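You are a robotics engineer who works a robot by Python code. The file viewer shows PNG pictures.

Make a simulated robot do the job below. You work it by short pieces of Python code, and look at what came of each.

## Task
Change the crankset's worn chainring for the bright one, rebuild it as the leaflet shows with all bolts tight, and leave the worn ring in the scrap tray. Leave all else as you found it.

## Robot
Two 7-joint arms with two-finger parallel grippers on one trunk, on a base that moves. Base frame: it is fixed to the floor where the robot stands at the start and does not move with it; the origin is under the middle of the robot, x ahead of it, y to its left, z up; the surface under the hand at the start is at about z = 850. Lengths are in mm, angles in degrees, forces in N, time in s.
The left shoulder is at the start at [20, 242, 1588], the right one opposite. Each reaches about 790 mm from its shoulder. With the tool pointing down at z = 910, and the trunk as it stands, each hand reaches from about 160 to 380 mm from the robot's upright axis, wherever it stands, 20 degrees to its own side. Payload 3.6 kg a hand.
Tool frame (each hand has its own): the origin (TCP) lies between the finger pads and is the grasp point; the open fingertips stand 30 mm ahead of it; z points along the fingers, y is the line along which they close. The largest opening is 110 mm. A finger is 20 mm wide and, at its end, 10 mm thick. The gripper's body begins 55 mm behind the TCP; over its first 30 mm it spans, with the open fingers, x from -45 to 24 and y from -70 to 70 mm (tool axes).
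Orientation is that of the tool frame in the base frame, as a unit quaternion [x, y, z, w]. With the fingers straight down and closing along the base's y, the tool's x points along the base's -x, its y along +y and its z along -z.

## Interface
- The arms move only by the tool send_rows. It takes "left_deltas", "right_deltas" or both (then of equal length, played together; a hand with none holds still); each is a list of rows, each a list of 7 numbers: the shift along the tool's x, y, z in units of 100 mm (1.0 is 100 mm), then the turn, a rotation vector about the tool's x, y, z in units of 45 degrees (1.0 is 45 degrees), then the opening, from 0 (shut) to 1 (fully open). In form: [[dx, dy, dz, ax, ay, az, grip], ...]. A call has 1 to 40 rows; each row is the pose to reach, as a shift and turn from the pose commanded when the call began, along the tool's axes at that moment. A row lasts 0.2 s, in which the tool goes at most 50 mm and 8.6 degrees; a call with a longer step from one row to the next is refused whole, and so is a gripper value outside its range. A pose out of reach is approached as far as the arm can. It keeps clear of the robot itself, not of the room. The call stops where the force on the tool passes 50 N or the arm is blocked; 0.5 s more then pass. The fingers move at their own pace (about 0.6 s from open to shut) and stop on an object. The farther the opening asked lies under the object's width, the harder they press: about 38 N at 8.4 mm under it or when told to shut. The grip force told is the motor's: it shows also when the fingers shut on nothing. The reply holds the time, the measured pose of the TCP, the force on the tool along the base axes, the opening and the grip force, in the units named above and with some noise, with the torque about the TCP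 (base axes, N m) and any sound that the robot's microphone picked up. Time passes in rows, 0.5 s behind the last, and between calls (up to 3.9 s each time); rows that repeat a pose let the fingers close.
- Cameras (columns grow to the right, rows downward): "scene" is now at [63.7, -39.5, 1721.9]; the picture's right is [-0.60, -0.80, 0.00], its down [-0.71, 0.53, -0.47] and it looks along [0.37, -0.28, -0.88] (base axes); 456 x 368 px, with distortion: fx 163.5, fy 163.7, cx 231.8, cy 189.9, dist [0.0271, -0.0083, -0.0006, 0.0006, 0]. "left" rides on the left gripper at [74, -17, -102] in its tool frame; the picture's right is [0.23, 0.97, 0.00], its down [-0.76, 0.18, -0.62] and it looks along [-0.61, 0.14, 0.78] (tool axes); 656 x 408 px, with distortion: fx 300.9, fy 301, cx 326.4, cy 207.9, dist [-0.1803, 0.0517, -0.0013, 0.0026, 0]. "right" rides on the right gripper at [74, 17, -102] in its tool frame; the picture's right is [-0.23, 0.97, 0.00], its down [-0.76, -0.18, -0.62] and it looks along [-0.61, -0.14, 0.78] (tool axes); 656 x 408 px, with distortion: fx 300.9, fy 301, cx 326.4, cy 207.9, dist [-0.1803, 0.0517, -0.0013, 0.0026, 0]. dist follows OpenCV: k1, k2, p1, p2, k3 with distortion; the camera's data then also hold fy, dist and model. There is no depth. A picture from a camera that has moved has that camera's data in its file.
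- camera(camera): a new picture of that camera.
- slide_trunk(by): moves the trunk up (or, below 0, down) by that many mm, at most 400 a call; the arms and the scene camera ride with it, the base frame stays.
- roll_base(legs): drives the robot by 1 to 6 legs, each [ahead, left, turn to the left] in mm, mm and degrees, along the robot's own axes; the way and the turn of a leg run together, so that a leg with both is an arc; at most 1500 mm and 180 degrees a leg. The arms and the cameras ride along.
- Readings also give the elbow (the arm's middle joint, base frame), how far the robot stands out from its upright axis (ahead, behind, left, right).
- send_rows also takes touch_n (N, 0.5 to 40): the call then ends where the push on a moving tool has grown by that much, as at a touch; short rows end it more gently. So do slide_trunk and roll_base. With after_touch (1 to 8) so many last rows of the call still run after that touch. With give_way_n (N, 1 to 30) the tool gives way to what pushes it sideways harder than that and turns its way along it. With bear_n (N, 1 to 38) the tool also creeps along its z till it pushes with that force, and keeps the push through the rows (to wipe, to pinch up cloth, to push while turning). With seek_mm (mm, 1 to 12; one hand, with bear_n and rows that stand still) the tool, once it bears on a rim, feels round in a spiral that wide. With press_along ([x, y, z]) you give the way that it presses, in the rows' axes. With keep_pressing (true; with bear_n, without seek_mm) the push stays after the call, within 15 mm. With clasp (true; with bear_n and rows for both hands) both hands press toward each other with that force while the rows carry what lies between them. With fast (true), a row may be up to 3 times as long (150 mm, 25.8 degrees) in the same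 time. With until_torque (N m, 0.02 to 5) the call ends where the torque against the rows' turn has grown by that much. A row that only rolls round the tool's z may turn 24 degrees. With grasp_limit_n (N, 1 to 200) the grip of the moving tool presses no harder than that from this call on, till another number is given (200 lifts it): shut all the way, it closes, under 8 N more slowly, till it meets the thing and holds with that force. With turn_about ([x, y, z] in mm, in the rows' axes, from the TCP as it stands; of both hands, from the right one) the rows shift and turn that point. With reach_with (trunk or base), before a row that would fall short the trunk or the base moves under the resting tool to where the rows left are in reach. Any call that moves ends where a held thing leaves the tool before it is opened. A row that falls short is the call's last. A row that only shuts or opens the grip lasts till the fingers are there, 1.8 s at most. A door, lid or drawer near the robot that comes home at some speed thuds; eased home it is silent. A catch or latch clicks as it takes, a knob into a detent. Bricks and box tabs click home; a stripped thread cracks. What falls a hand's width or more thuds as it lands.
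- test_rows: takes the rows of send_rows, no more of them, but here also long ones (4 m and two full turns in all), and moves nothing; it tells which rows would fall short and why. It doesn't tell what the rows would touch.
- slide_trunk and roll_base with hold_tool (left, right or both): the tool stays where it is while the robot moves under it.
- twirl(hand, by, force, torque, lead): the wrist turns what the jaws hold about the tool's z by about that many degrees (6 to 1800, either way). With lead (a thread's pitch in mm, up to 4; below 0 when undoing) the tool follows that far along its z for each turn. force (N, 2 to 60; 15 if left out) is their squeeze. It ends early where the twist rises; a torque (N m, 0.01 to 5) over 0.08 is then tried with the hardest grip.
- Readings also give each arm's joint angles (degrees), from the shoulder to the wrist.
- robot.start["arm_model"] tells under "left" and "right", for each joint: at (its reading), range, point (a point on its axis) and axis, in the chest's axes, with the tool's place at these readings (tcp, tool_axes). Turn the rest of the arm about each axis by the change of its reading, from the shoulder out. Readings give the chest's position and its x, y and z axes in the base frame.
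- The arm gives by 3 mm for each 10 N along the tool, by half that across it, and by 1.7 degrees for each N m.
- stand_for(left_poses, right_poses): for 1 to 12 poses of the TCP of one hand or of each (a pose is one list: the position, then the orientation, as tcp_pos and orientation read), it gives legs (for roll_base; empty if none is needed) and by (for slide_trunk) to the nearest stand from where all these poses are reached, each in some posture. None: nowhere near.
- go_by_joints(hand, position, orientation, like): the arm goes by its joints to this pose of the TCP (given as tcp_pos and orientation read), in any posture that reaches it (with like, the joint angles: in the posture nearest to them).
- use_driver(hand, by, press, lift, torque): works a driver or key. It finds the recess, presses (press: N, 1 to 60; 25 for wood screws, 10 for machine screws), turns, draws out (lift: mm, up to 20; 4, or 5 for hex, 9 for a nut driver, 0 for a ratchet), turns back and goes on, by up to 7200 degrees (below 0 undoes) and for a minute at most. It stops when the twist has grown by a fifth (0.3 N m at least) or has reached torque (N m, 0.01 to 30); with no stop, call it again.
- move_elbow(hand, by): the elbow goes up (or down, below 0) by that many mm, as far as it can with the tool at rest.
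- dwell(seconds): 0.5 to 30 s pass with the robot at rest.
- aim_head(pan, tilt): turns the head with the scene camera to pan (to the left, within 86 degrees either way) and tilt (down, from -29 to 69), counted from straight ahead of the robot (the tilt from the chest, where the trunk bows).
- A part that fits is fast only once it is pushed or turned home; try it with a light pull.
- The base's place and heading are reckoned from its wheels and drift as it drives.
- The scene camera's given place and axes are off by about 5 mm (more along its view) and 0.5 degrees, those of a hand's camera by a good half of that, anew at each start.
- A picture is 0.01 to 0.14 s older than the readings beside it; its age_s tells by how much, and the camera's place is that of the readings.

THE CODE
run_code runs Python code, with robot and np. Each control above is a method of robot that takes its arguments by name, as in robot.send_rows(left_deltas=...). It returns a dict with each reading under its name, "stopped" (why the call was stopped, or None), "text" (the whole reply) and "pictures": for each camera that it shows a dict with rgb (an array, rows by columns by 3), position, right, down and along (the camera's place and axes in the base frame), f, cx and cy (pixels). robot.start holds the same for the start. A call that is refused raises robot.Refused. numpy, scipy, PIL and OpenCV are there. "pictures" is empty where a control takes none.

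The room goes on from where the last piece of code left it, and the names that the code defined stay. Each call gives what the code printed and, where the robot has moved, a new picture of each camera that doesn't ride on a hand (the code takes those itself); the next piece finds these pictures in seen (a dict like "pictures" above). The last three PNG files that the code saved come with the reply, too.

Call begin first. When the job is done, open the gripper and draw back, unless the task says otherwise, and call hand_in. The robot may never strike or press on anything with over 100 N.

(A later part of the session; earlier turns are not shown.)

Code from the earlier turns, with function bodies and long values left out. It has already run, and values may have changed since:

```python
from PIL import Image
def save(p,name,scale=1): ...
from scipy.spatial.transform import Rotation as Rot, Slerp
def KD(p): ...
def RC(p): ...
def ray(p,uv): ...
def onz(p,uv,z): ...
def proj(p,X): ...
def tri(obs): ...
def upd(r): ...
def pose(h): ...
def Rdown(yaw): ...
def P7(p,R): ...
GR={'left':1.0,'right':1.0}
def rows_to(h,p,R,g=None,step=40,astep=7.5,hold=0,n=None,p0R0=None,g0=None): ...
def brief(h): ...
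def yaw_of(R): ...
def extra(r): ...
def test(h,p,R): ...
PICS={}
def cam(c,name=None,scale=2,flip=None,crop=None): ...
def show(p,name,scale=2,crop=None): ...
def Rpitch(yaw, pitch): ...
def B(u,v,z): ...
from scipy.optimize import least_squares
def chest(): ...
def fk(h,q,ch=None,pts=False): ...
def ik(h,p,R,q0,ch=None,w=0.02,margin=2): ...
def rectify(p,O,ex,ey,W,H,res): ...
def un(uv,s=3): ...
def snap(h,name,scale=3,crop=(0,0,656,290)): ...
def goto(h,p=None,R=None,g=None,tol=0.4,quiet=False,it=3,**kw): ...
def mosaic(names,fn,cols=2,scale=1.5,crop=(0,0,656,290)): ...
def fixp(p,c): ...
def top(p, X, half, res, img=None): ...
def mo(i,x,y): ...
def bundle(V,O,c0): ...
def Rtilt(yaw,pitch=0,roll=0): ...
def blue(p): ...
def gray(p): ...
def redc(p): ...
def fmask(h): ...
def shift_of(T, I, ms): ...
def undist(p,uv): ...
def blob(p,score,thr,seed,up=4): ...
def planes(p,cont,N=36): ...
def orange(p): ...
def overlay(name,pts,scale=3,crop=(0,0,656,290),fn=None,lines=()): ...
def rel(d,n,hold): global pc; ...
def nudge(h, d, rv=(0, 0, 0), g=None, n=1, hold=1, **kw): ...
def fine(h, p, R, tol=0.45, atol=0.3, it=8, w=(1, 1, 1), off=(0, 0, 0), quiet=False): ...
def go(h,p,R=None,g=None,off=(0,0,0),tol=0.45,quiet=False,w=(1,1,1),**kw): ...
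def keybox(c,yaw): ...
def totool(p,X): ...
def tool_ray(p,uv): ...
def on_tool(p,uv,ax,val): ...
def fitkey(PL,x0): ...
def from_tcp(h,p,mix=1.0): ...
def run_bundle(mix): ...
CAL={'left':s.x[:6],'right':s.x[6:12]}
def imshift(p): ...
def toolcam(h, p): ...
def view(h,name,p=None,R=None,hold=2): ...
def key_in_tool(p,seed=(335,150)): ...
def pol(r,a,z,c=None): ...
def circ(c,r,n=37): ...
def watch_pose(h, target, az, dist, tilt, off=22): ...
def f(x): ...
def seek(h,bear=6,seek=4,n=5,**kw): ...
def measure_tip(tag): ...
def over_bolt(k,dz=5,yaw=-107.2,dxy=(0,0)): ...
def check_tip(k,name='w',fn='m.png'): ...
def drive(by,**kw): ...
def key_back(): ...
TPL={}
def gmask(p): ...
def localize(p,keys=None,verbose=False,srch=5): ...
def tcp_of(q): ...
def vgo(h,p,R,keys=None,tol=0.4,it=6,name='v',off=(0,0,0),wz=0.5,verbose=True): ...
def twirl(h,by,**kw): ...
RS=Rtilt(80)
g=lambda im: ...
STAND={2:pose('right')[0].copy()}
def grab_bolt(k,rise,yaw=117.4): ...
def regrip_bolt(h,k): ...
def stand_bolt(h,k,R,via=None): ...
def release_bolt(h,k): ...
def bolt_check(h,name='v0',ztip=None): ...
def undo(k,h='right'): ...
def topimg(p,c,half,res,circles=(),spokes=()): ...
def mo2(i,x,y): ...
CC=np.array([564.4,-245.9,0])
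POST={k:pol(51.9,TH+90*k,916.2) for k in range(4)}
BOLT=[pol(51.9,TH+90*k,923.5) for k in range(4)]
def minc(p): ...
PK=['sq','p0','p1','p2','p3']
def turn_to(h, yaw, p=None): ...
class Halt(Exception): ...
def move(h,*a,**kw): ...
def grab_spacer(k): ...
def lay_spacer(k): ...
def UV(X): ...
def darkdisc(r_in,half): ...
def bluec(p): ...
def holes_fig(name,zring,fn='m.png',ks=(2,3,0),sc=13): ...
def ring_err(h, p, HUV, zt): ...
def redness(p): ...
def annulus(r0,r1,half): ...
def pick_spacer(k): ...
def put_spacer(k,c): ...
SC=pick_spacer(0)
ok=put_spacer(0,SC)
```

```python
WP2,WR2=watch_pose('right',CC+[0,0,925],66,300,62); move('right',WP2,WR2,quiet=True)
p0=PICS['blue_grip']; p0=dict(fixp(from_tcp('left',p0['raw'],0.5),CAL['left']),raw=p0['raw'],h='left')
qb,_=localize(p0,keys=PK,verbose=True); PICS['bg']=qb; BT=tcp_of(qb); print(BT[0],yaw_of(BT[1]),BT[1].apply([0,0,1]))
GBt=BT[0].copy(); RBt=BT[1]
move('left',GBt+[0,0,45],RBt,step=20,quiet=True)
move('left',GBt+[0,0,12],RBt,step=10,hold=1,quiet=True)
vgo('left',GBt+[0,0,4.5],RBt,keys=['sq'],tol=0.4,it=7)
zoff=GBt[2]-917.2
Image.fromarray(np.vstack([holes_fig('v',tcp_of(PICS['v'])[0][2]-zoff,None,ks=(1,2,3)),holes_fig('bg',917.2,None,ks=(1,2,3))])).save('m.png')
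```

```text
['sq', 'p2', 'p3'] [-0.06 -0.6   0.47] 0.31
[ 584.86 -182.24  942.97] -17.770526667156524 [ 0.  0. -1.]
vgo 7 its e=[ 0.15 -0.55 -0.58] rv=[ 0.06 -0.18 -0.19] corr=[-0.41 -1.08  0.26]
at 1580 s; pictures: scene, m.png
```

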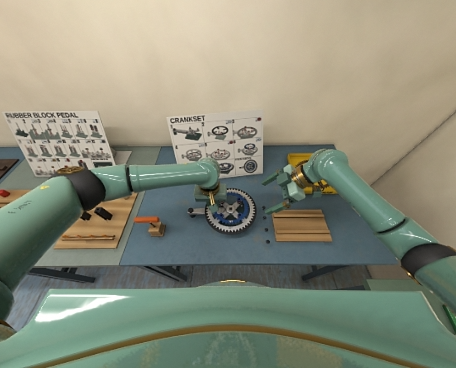

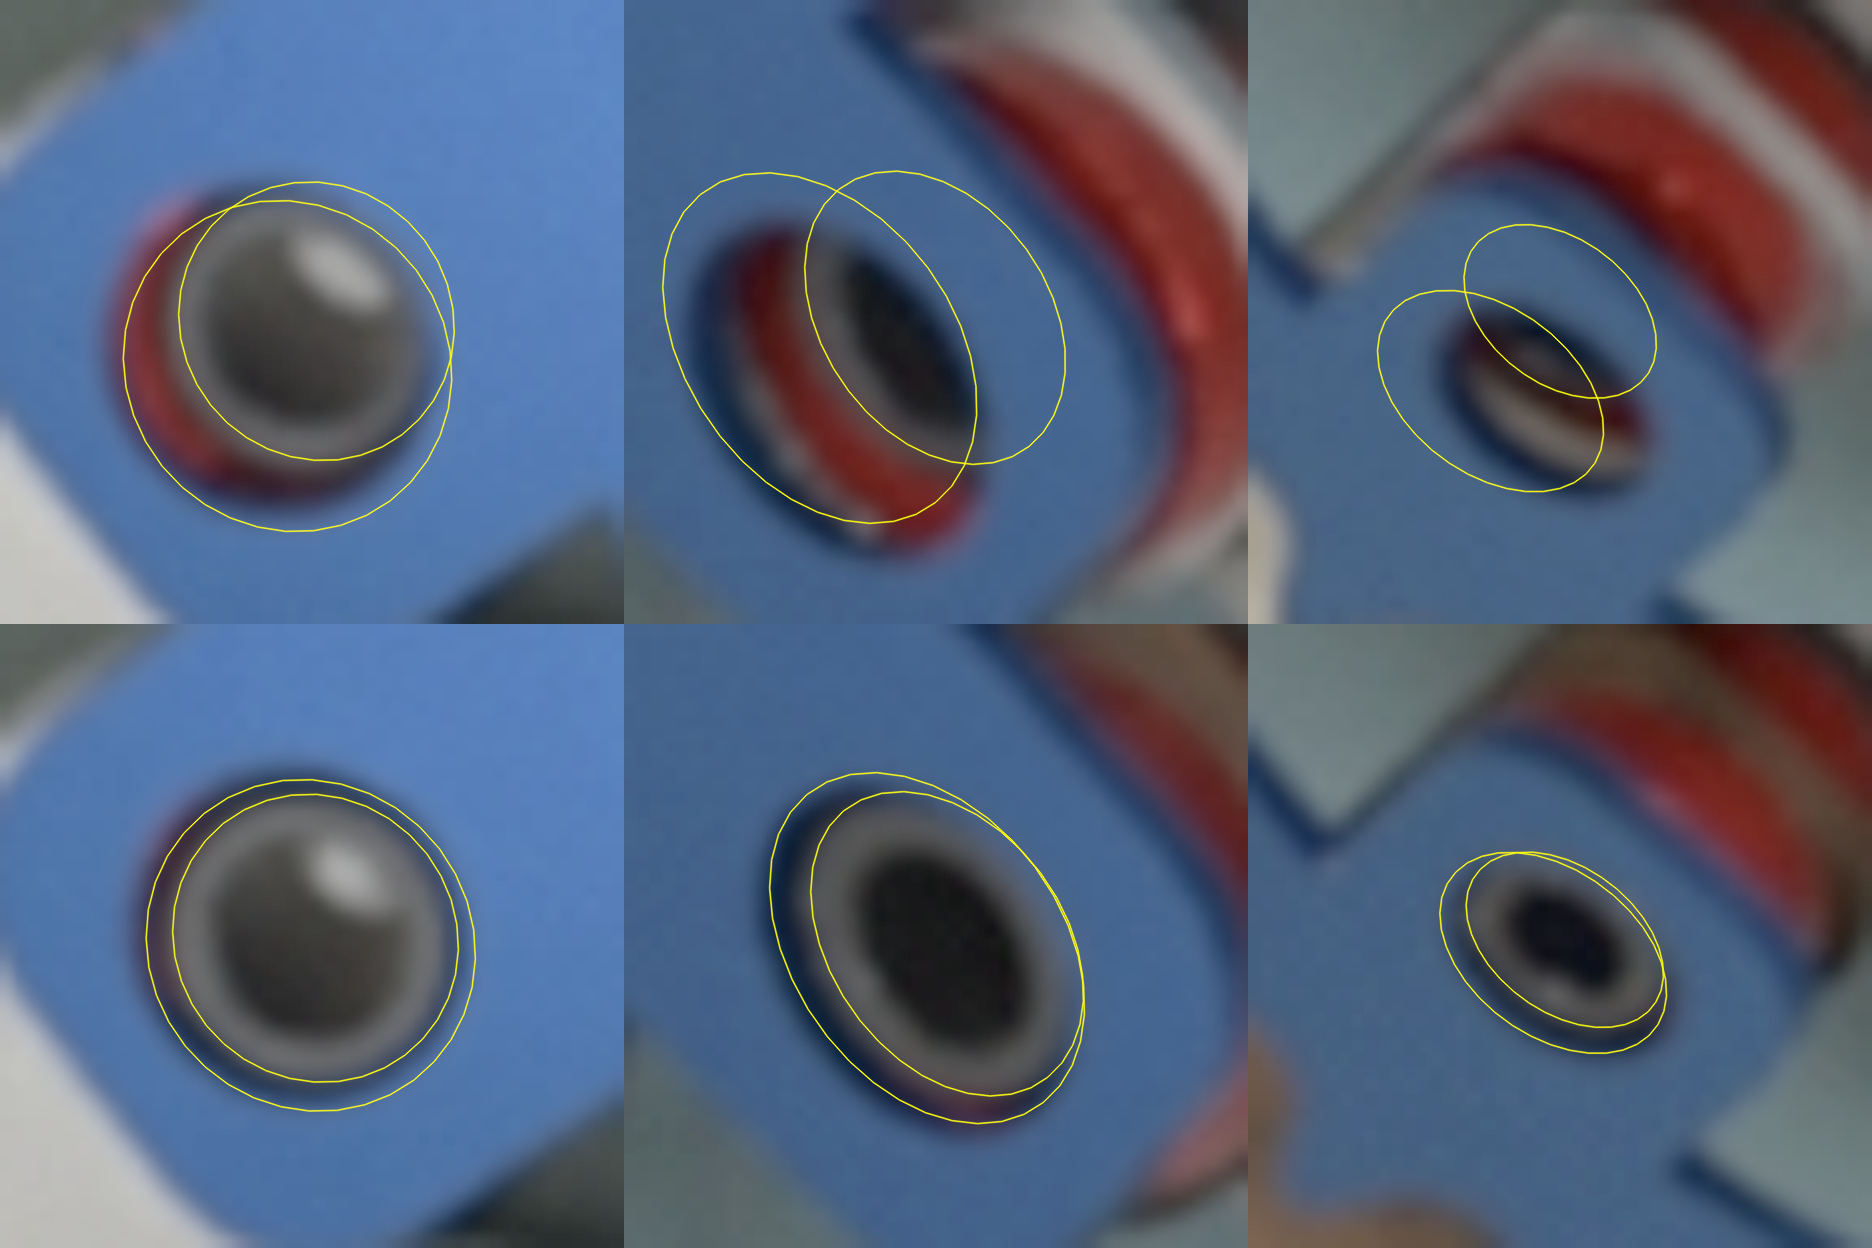

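```python
def bluesoft(p):
    a=p['rgb'].astype(np.float32); return np.clip(a[...,2]-0.5*(a[...,0]+a[...,1]),0,255)
def holes_in_tool(h,p,guess,fn,z,rad=5.15):
    t=toolcam(h,p); out={}
    for k,g in guess.items():
        g=np.array([g[0],g[1],z]); I=top(t,g,7+4,0.25,fn(p)); sft,sc=shift_of(darkdisc(rad,7),I,16)
        out[k]=g-0.25*np.r_[sft,0]
    return out
g0={k:BT[1].inv().apply(POST[k]-BT[0]) for k in (1,2,3)}
for nm in ('bg','blue_held','blue_park','v'):
    Ht=holes_in_tool('left',PICS[nm],g0,bluesoft,zoff)
    print(nm,Ht,np.linalg.norm(Ht[1]-Ht[2]).round(2),np.linalg.norm(Ht[3]-Ht[2]).round(2),np.linalg.norm(Ht[3]-Ht[1]).round(2))
print(g0)
```

```text
bg {1: array([ 37.23, -30.75,  25.77]), 2: array([  36.34, -104.31,   25.77]), 3: array([ -36.77, -102.96,   25.77])} 73.57 73.12 103.39
blue_held {1: array([ 37.15, -30.82,  25.77]), 2: array([  36.19, -104.1 ,   25.77]), 3: array([ -36.91, -102.66,   25.77])} 73.29 73.11 103.18
blue_park {1: array([ 37.18, -30.86,  25.77]), 2: array([  35.9 , -104.32,   25.77]), 3: array([ -36.75, -102.41,   25.77])} 73.47 72.68 102.89
v {1: array([ 37.12, -31.22,  25.77]), 2: array([  35.55, -103.55,   25.77]), 3: array([ -36.69, -101.3 ,   25.77])} 72.34 72.28 101.78
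{1: array([ 36.97, -30.34,  26.64]), 2: array([  36.68, -103.74,   26.56]), 3: array([ -36.71, -103.46,   26.75])}
at 1580 s; pictures: none, as the robot has not moved
```

```python
def ring_motion(h,pa,pb,cen,z,r=70,angs=range(0,360,15),fn=blue):
    ta,tb=toolcam(h,pa),toolcam(h,pb); m=gmask(pa)*gmask(pb); X=[];U=[]
    for a in angs:
        g=np.array([cen[0]+r*np.cos(np.radians(a)),cen[1]+r*np.sin(np.radians(a)),z])
        if top(ta,g,9,1,m).min()<0.5: continue
        T=top(ta,g,8,0.25,fn(pa)); I=top(tb,g,12,0.25,fn(pb)); sft,sc=shift_of(T,I,16)
        if sft is not None and sc>0.8: X.append(g); U.append(proj(tb,g-0.25*np.r_[sft,0])[0])
    X=np.array(X);U=np.array(U); o=np.array([0,0,z])
    f=lambda x:np.r_[(proj(tb,Rot.from_rotvec(np.radians(x[3:])).apply(X-o)+o+x[:3])-U).ravel(),x[:3]*[0.5,1.5,0.7]]
    s=least_squares(f,np.zeros(6),loss='soft_l1',f_scale=0.5); print(len(X),s.x,s.fun[:-3].std()); return s.x
for nm in ('blue_held','blue_park','v'):
    mot=ring_motion('left',PICS['bg'],PICS[nm],(0,-67),zoff)
Ht0=holes_in_tool('left',PICS['bg'],g0,bluesoft,zoff); o=np.array([0,0,zoff])
Hn={k:Rot.from_rotvec(np.radians(mot[3:])).apply(v-o)+o+mot[:3] for k,v in Ht0.items()}
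t=toolcam('left',PICS['v'])
for k in Hn: print(k,Hn[k],proj(t,Hn[k])[0],proj(t,Ht[k])[0])
p=view('right','w'); show(p,'a',7,(250,50,420,190))
```

```text
7 [ 0.03 -0.01  0.04 -0.07 -0.03 -0.19] 0.20385957671560137
7 [-0.06 -0.27  0.19 -0.15  0.55 -0.34] 0.27170764671733305
7 [ 0.08 -0.18 -0.09 -1.2   0.61 -0.81] 0.35315762120099015
1 [ 36.87 -31.44  25.94] [270.78  72.96] [271.34  72.55]
2 [  34.95 -104.97   27.49] [101.81  47.91] [102.24  47.69]
3 [ -38.13 -102.58   28.22] [131.03 187.72] [130.57 188.56]
at 1580 s; pictures: a.png
```

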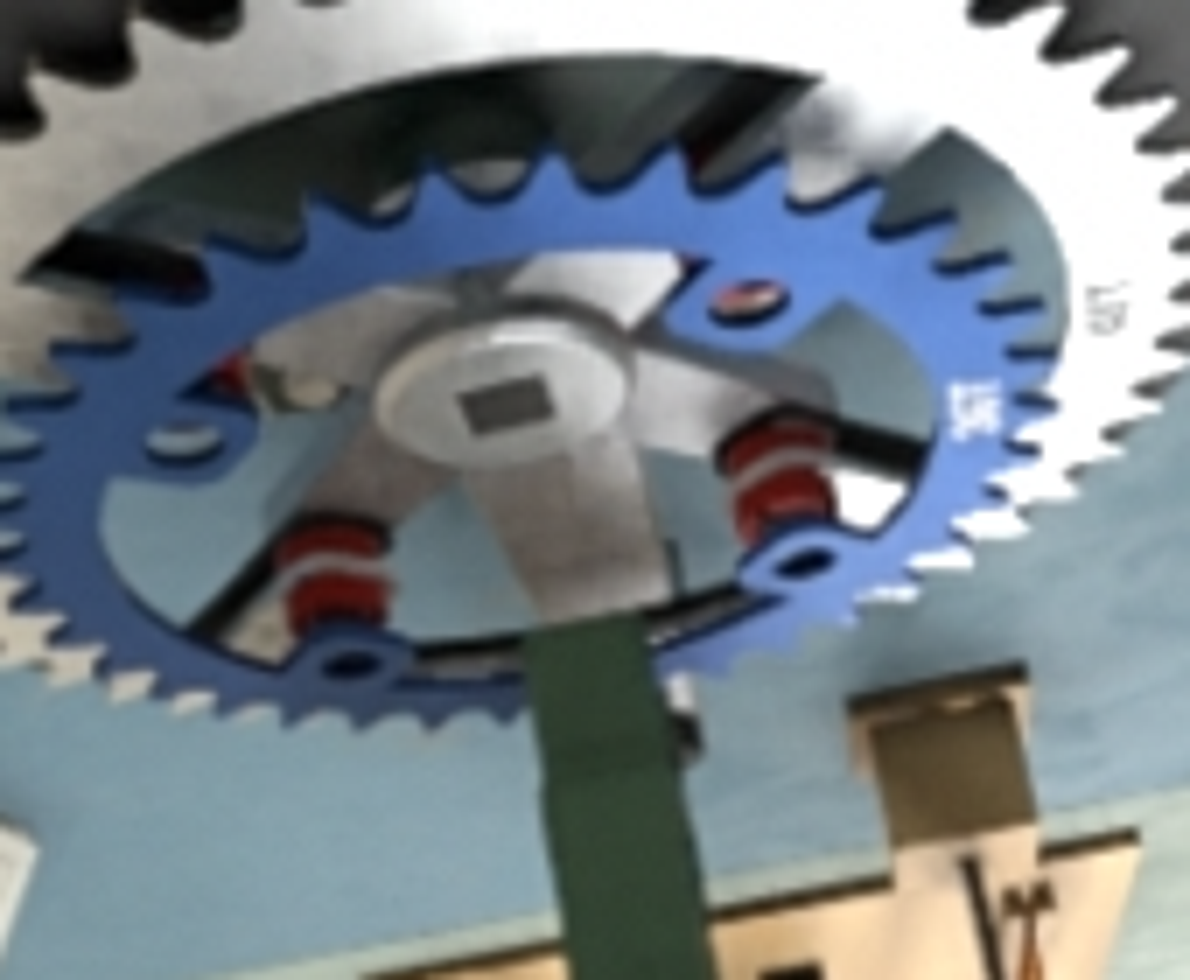

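```python
Rm=Rot.from_rotvec(np.radians(mot[3:])); RB2=RBt*Rm.inv()
GB2=GBt+RBt.apply(o)-RB2.apply(o+mot[:3])
print(GB2,yaw_of(RB2))
vgo('left',GB2+[0,0,4],RB2,keys=['sq'],tol=0.4,it=8)
def blue_err(name='v'):
    q,_=localize(view('left',name),keys=['sq']); PICS[name]=q; tp,tR=tcp_of(q)
    E={k:tp+tR.apply(v)-POST[k] for k,v in Hn.items()}; print(E); return E
blue_err()
r=nudge('left',[0,0,-6],n=12,hold=0,touch_n=2); print(brief('left'))
E=blue_err()
holes_fig('v',916.2+np.mean([e[2] for e in E.values()]),ks=(1,2,3)); p=view('right','w'); show(p,'a',7,(250,50,420,190))
```

```text
[ 584.9  -181.5   942.87] -18.57396983543873
vgo 4 its e=[0.18 0.18 0.08] rv=[-0.13  0.17 -0.17] corr=[ 0.71 -0.86  0.69]
{1: array([-0.42, -0.55,  4.61]), 2: array([ 0.31, -0.95,  4.3 ]), 3: array([0.42, 0.36, 4.66])}
left: p=[ 584.1 -180.8  943.1] zax=[0.007, -0.021, -1.0] yaw=-18.5 F=[0.2, -0.4, -0.9] T=[-0.01, -0.04, 0.03] gap=17.1 gf=38.2 stop=stopped in row 10 (left hand): the force on the tool changed by as much as was asked; the commanded pose now lies on the row's line, as far along as the tool got
{1: array([-0.74, -0.79,  1.73]), 2: array([ 0.01, -1.2 ,  1.49]), 3: array([0.13, 0.13, 1.86])}
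at 1585 s; pictures: scene, m.png, a.png
```

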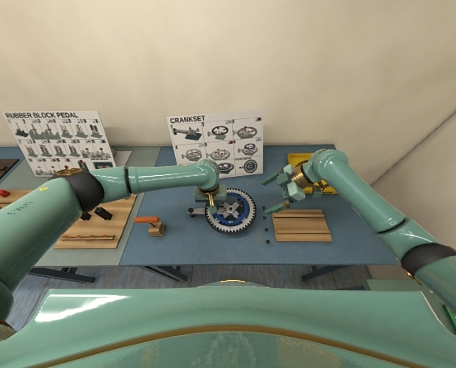

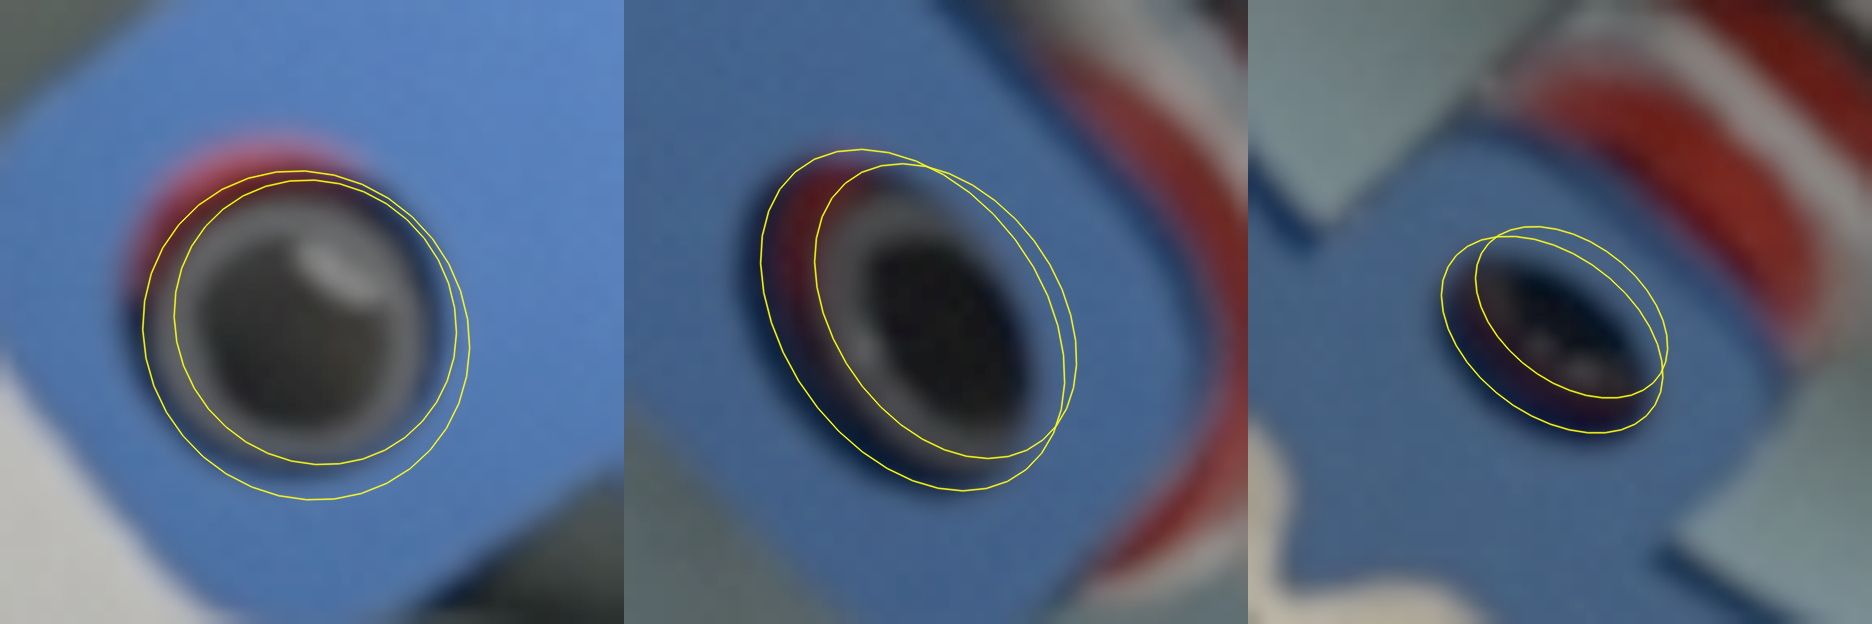

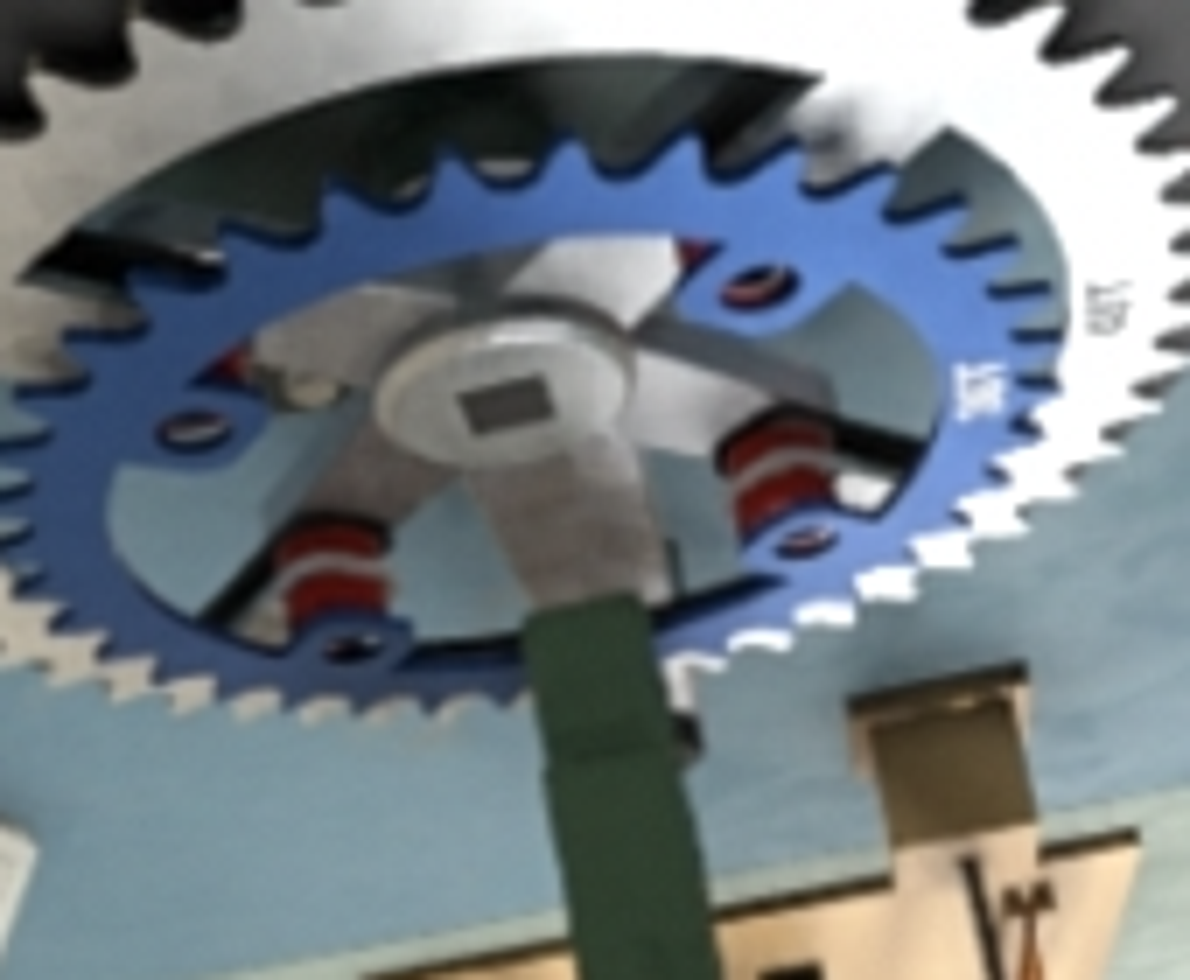

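```python
d=pose('left')[1].apply([-1.1,0.1,0]); d[2]=0
r=nudge('left',d,n=8,hold=8,bear_n=2.5); print(brief('left'),extra(r))
E=blue_err()
holes_fig('v',916.2+np.mean([e[2] for e in E.values()]),ks=(1,2,3)); p=view('right','w'); show(p,'a',7,(250,50,420,190))
```

```text
left: p=[ 585.1 -181.9  941.6] zax=[0.007, -0.021, -1.0] yaw=-18.5 F=[3.3, -1.2, 2.9] T=[-0.02, 0.03, 0.0] gap=17.1 gf=37.9 stop=None left joints allow a turn about the tool's z of: [260.0, -80.0]
{1: array([ 0.05, -1.15,  0.3 ]), 2: array([ 0.71, -1.53,  0.25]), 3: array([ 0.79, -0.3 ,  0.55])}
at 1588 s; pictures: scene, m.png, a.png
```

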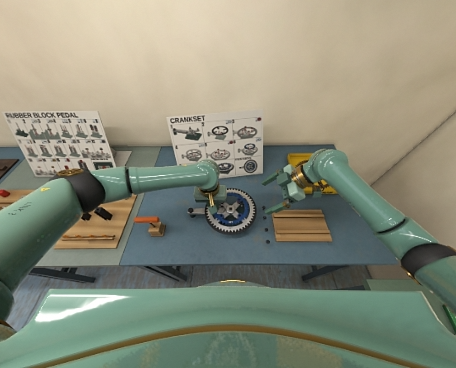

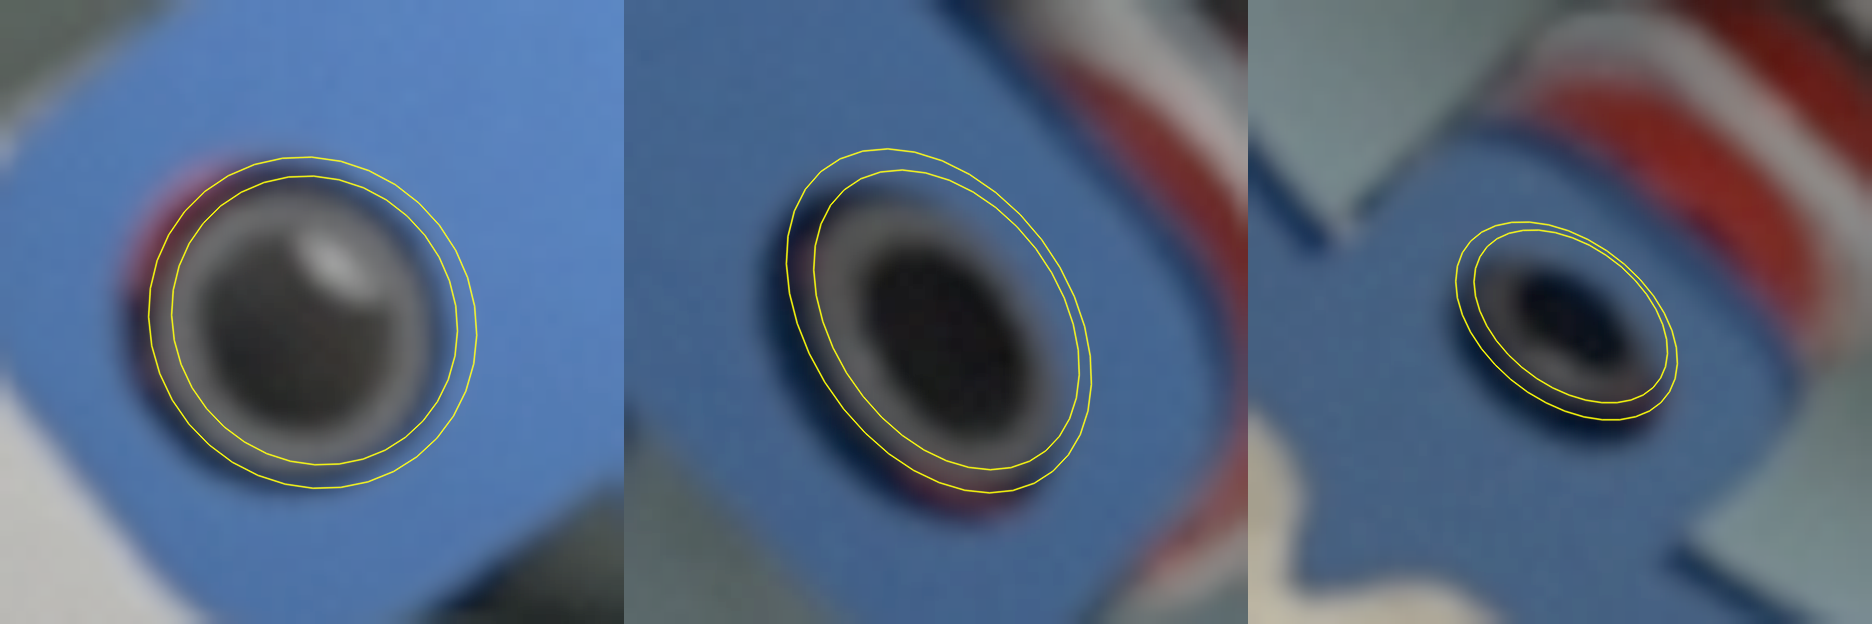

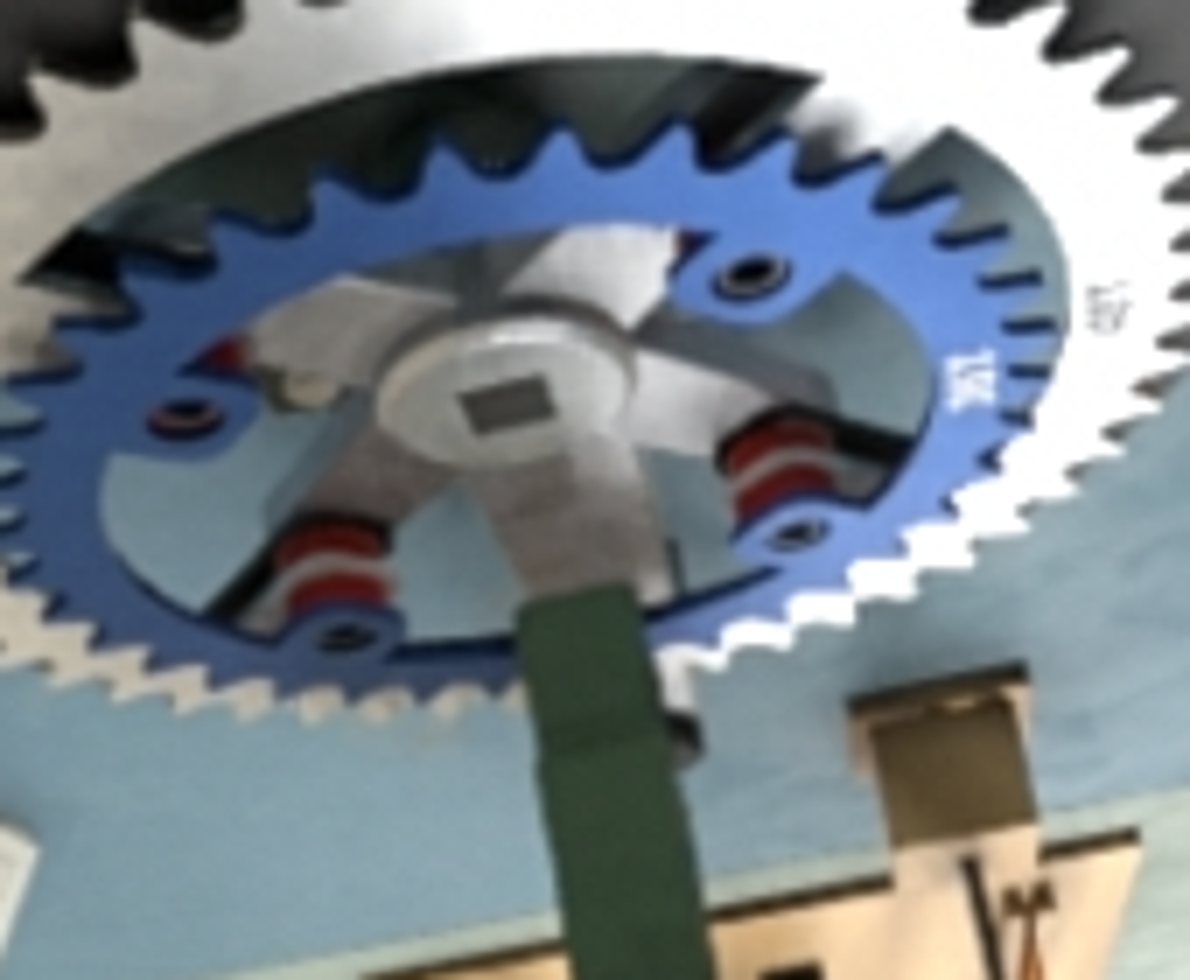

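```python
nudge('left',[0,0,0],g=29/110,hold=4); print(brief('left'))
nudge('left',[0,0,40],n=8,hold=0)
p=view('right','w'); show(p,'a',7,(250,50,420,190))
move('left',B(600,220,1110),Rtilt(-80),g=0.45,quiet=True)
move('right',CC+[-20,-60,1030],Rtilt(72),quiet=True)
rows=[]
for i,(yw,d) in enumerate(((72,[0,0,995]),(-20,[-5,5,995]),(160,[5,-5,995]))):
    turn_to('right',yw,CC+d)
    q,_=localize(view('right',f's{i}',CC+d,Rtilt(yw)),keys=PK,verbose=True); PICS[f's{i}']=q
    rows.append(np.hstack([topimg(q,POST[k],11,0.06,[(POST[k],4.5)]) for k in range(4)]))
Image.fromarray(np.vstack(rows)).save('m.png')
```

```text
left: p=[ 584.6 -181.8  941.4] zax=[0.009, -0.02, -1.0] yaw=-18.5 F=[0.2, -0.1, -0.2] T=[0.0, 0.03, -0.01] gap=29.2 gf=0.2 stop=None
['sq', 'p0', 'p1', 'p3'] [-0.25 -0.09  0.51] 0.16
['sq', 'p0', 'p2', 'p3'] [-0.63 -0.08 -0.58] 0.09
['sq', 'p0', 'p1', 'p2'] [-0.33 -0.77 -0.39] 0.18
at 1607 s; pictures: scene, a.png, m.png
```

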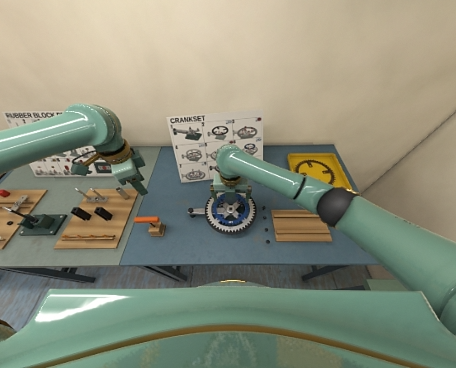

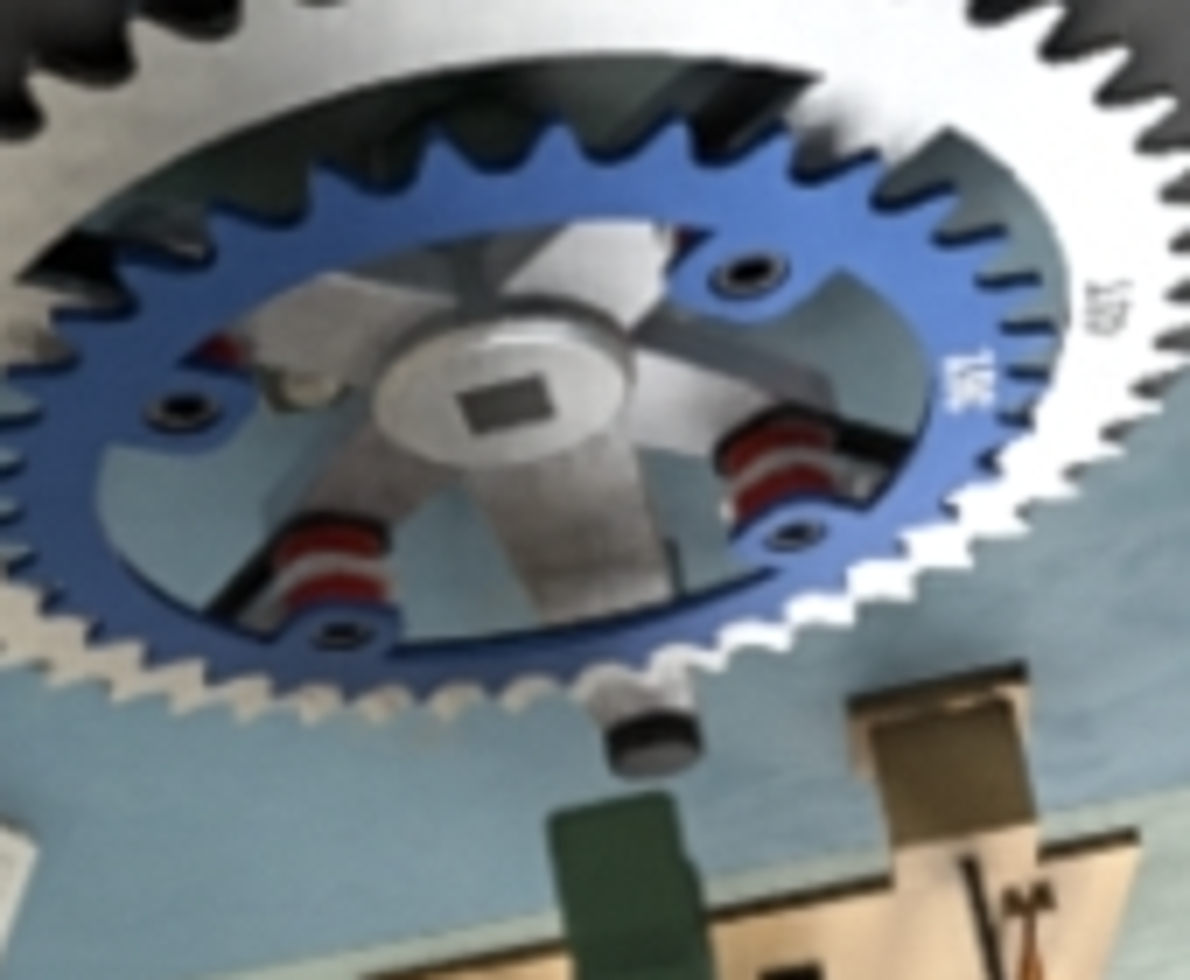

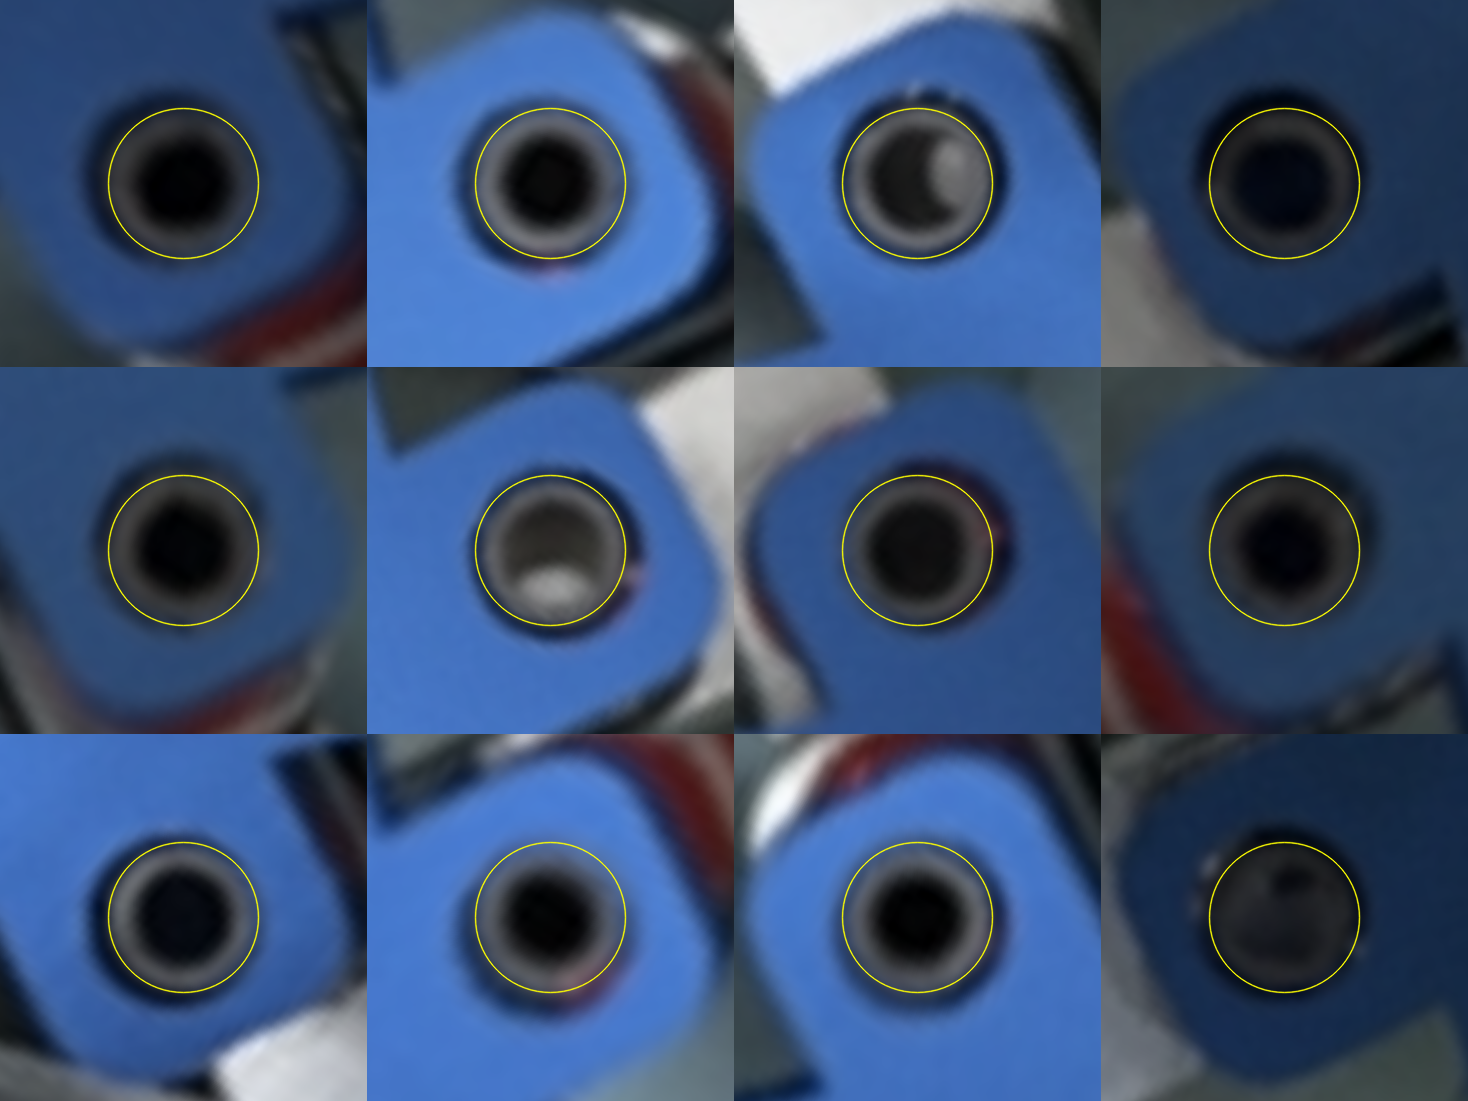

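```python
def maxc(p): return p['rgb'].astype(np.float32)[...,2]
TB=darkdisc(7.1,9.5)
for k in range(4): TPL[f'B{k}']=(STAND[k]*[1,1,0]+[0,0,866.6],maxc,9.5,TB)
def localize(p,keys=None,verbose=False,srch=5):
    m=gmask(p); pts=[];uvs=[];used=[]
    for k in (keys or TPL):
        X,fn,half,T=TPL[k]
        if top(p,X,half,1,m).mean()<(0.8 if k[0]=='B' else 0.97): continue
        I=top(p,X,half+srch,0.25,fn(p)); sft,sc=shift_of(T,I,int(srch*4))
        if sft is not None and sc>(0.55 if k[0]=='B' else 0.72): pts.append(X); uvs.append(proj(p,X-0.25*np.r_[sft,0])[0]); used.append(k)
    if not pts: return p,None
    def f(x):
        q=dict(p); q['position']=p['position']+x
        return np.r_[(proj(q,pts)-np.array(uvs)).ravel(),x/0.7*np.array([0.35,0.35,0.35] if len(pts)>1 else [0.05,0.05,2])]
    s=least_squares(f,np.zeros(3),loss='soft_l1',f_scale=0.6)
    q=dict(p); q['position']=p['position']+s.x
    if verbose: print(used,s.x,s.fun[:-3].std().round(2))
    return q,s.x
def around_bolt(k):
    h='right'; X=TPL[f'B{k}'][0]; GR[h]=28/110
    turn_to(h,80,X*[1,1,0]+[0,0,1000])
    move(h,X*[1,1,0]+[0,0,918],RS,step=25,hold=1,quiet=True)
    vgo(h,X*[1,1,0]+[0,0,910],RS,keys=[f'B{k}'],tol=1.0,it=3)
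    vgo(h,X*[1,1,0]+[0,0,898.5],RS,keys=[f'B{k}'],tol=0.55,it=8,wz=0.8)
    print(brief(h)); bolt_check(h,'v',ztip=tcp_of(PICS['v'])[0][2]-850)
around_bolt(2)
```

```text
vgo 2 its e=[-0.21  0.09  0.37] rv=[-0.09 -0.1  -0.04] corr=[-0.02  0.47  0.  ]
vgo 3 its e=[-0.35  0.08  0.03] rv=[-0.02 -0.16 -0.03] corr=[ 0.31 -0.27 -0.  ]
right: p=[ 401.3 -347.5  898.2] zax=[-0.003, 0.0, -1.0] yaw=79.9 F=[-0.2, -0.2, -0.1] T=[-0.04, 0.03, 0.03] gap=27.8 gf=0.0 stop=None
at 1614 s; pictures: scene, m.png
```

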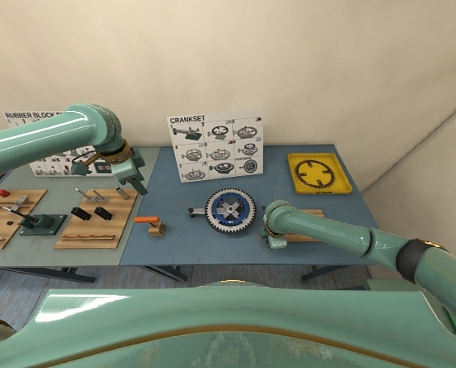

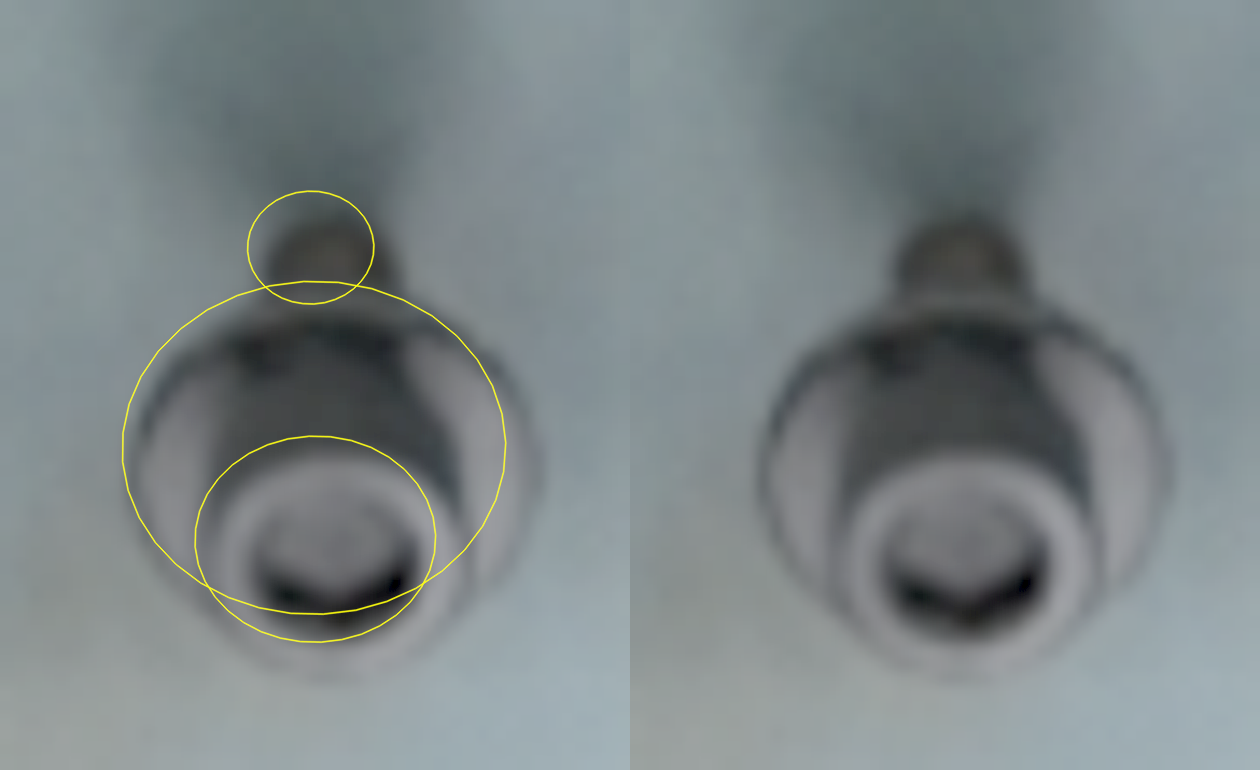

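```python
BOFF=np.array([0.7,-0.7,0])
X=TPL['B2'][0]
vgo('right',X*[1,1,0]+[0,0,898.5],RS,keys=['B2'],tol=0.55,it=8,wz=0.8,off=BOFF)
def close_bolt():
    h='right'
    nudge(h,[0,0,0],g=0,hold=7,grasp_limit_n=15); print(brief(h))
    view(h,'v0'); z=PICS['v0']['tcp'][0][2]
    nudge(h,[0,0,0],g=0,hold=2,grasp_limit_n=25)
    nudge(h,[0,0,12],n=3,hold=0); view(h,'v1'); bolt_check(h,'v1',ztip=z-850); return z-850
ZT=close_bolt()
```

```text
vgo 6 its e=[-0.04  0.13 -0.58] rv=[-0.01 -0.09  0.05] corr=[-0.53  0.48  0.  ]
right: p=[ 401.2 -347.2  900. ] zax=[-0.003, 0.0, -1.0] yaw=79.9 F=[0.2, -0.6, 3.2] T=[0.01, -0.05, 0.0] gap=7.7 gf=22.1 stop=None
at 1622 s; pictures: scene, m.png
```

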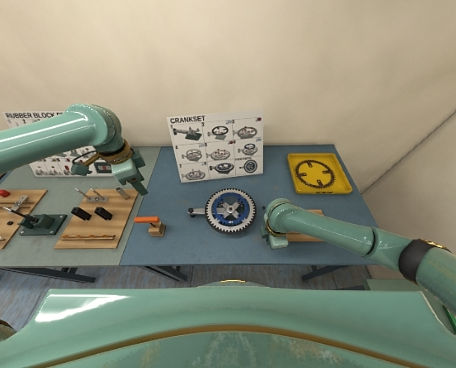

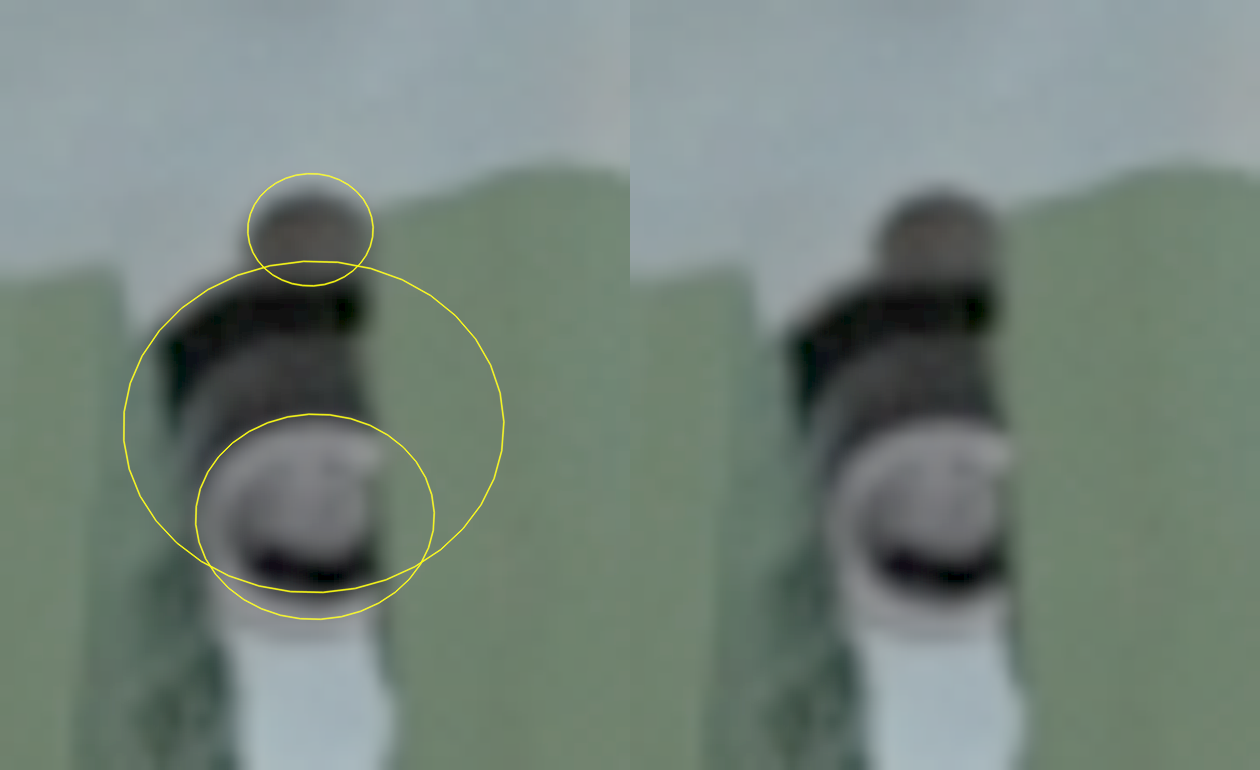

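```python
def tip_fig(name,k,zt,fn='m.png'):
    p=PICS[name]; uv=proj(p,POST[k])[0].round().astype(int); cr=(uv[0]-22,uv[1]-20,uv[0]+22,uv[1]+34)
    g=lambda im:(255*(im/255.)**0.55).astype(np.uint8)
    im=np.hstack([g(overlay(name,[],12,cr,lines=[circ(POST[k],2.9),circ(POST[k],4.5)])),g(overlay(name,[],12,cr))])
    if fn: Image.fromarray(im).save(fn)
    return im
def insert_bolt(k,tip,yw):
    h='right'; R=Rtilt(yw); keys=[x for x in PK if x!=f'p{k}']
    if pose(h)[0][2]<1000: nudge(h,[0,0,1005-pose(h)[0][2]],n=5,hold=0)
    turn_to(h,yw,POST[k]+[0,0,90])
    move(h,POST[k]+[0,0,tip[2]+8],R,step=15,hold=1,quiet=True)
    vgo(h,POST[k]+[0,0,3],R,keys=keys,off=tip,tol=0.35,it=9,wz=0.25)
    a=tip_fig('v',k,tip[2],None)
    r=nudge(h,[0,0,-18],n=22,hold=0,touch_n=1.5); print(brief(h))
    q,_=localize(view(h,'v0'),keys); PICS['v0']=q; tp,tR=tcp_of(q); print('tip',tp+tR.apply(tip)-POST[k])
    Image.fromarray(np.hstack([a,tip_fig('v0',k,tip[2],None)])).save('m.png')
BTIP=np.array([-0.4,-0.1,49.5]); insert_bolt(2,BTIP,117.45)
```

```text
vgo 3 its e=[ 0.1   0.03 -0.03] rv=[ 0.07  0.1  -0.22] corr=[0.06 0.35 0.29]
right: p=[ 518.3 -271.6  955.1] zax=[0.001, 0.002, -1.0] yaw=117.7 F=[1.7, 2.2, 0.6] T=[0.04, -0.03, 0.02] gap=7.7 gf=22.1 stop=stopped in row 15 (right hand): the force on the tool changed by as much as was asked; the commanded pose now lies on the row's line, as far along as the tool got
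tip [ 0.52 -0.88 -8.66]
at 1632 s; pictures: scene
```

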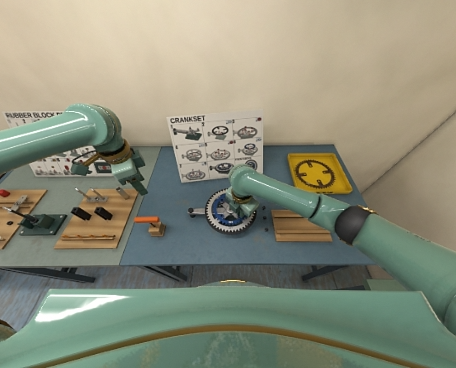

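```python
r=nudge('right',[0,0,-4],n=8,hold=0,touch_n=2.5); print(brief('right'))
nudge('right',[0,0,0],g=0.17,hold=3)
vgo('right',BOLT[2]+[0,0,29.3],Rtilt(117.45),keys=['sq','p0','p1','p3'],tol=0.5,it=6); print(brief('right'))
nudge('right',[0,0,0],g=0,hold=6,grasp_limit_n=15); print(brief('right')); view('right','v1')
r=twirl('right',1600,force=15,lead=0.8); view('right','v2')
mosaic(['v','v1','v2'],'m.png',cols=3,scale=5.4,crop=(270,90,390,210))
```

```text
right: p=[ 517.4 -271.6  955.3] zax=[0.0, 0.0, -1.0] yaw=117.6 F=[1.2, -1.2, 0.6] T=[0.06, -0.07, -0.05] gap=7.7 gf=22.2 stop=stopped in row 7 (right hand): the force on the tool changed by as much as was asked; the commanded pose now lies on the row's line, as far along as the tool got
vgo 1 its e=[ 0.36  0.35 -0.02] rv=[-0.23  0.09 -0.11] corr=[-0.51  0.29  0.34]
right: p=[ 517.7 -271.6  952.5] zax=[0.0, 0.0, -1.0] yaw=117.6 F=[0.8, -0.3, 0.8] T=[0.0, 0.03, -0.02] gap=18.9 gf=0.0 stop=None
right: p=[ 518.1 -271.5  952.1] zax=[0.003, 0.005, -1.0] yaw=117.7 F=[2.9, 0.8, -0.8] T=[0.06, -0.11, 0.0] gap=14.0 gf=12.4 stop=None
63 s right: p=[ 518.  -270.6  949.2] zax=[-0.008, -0.0, -1.0] yaw=-86.4 F=[-0.1, -0.3, -0.3] T=[-0.03, -0.01, -0.03] gap=22.9 gf=0.2 stop=None fingers rolled: 1090.0 | strokes: 8
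at 1700 s; pictures: scene, m.png
```

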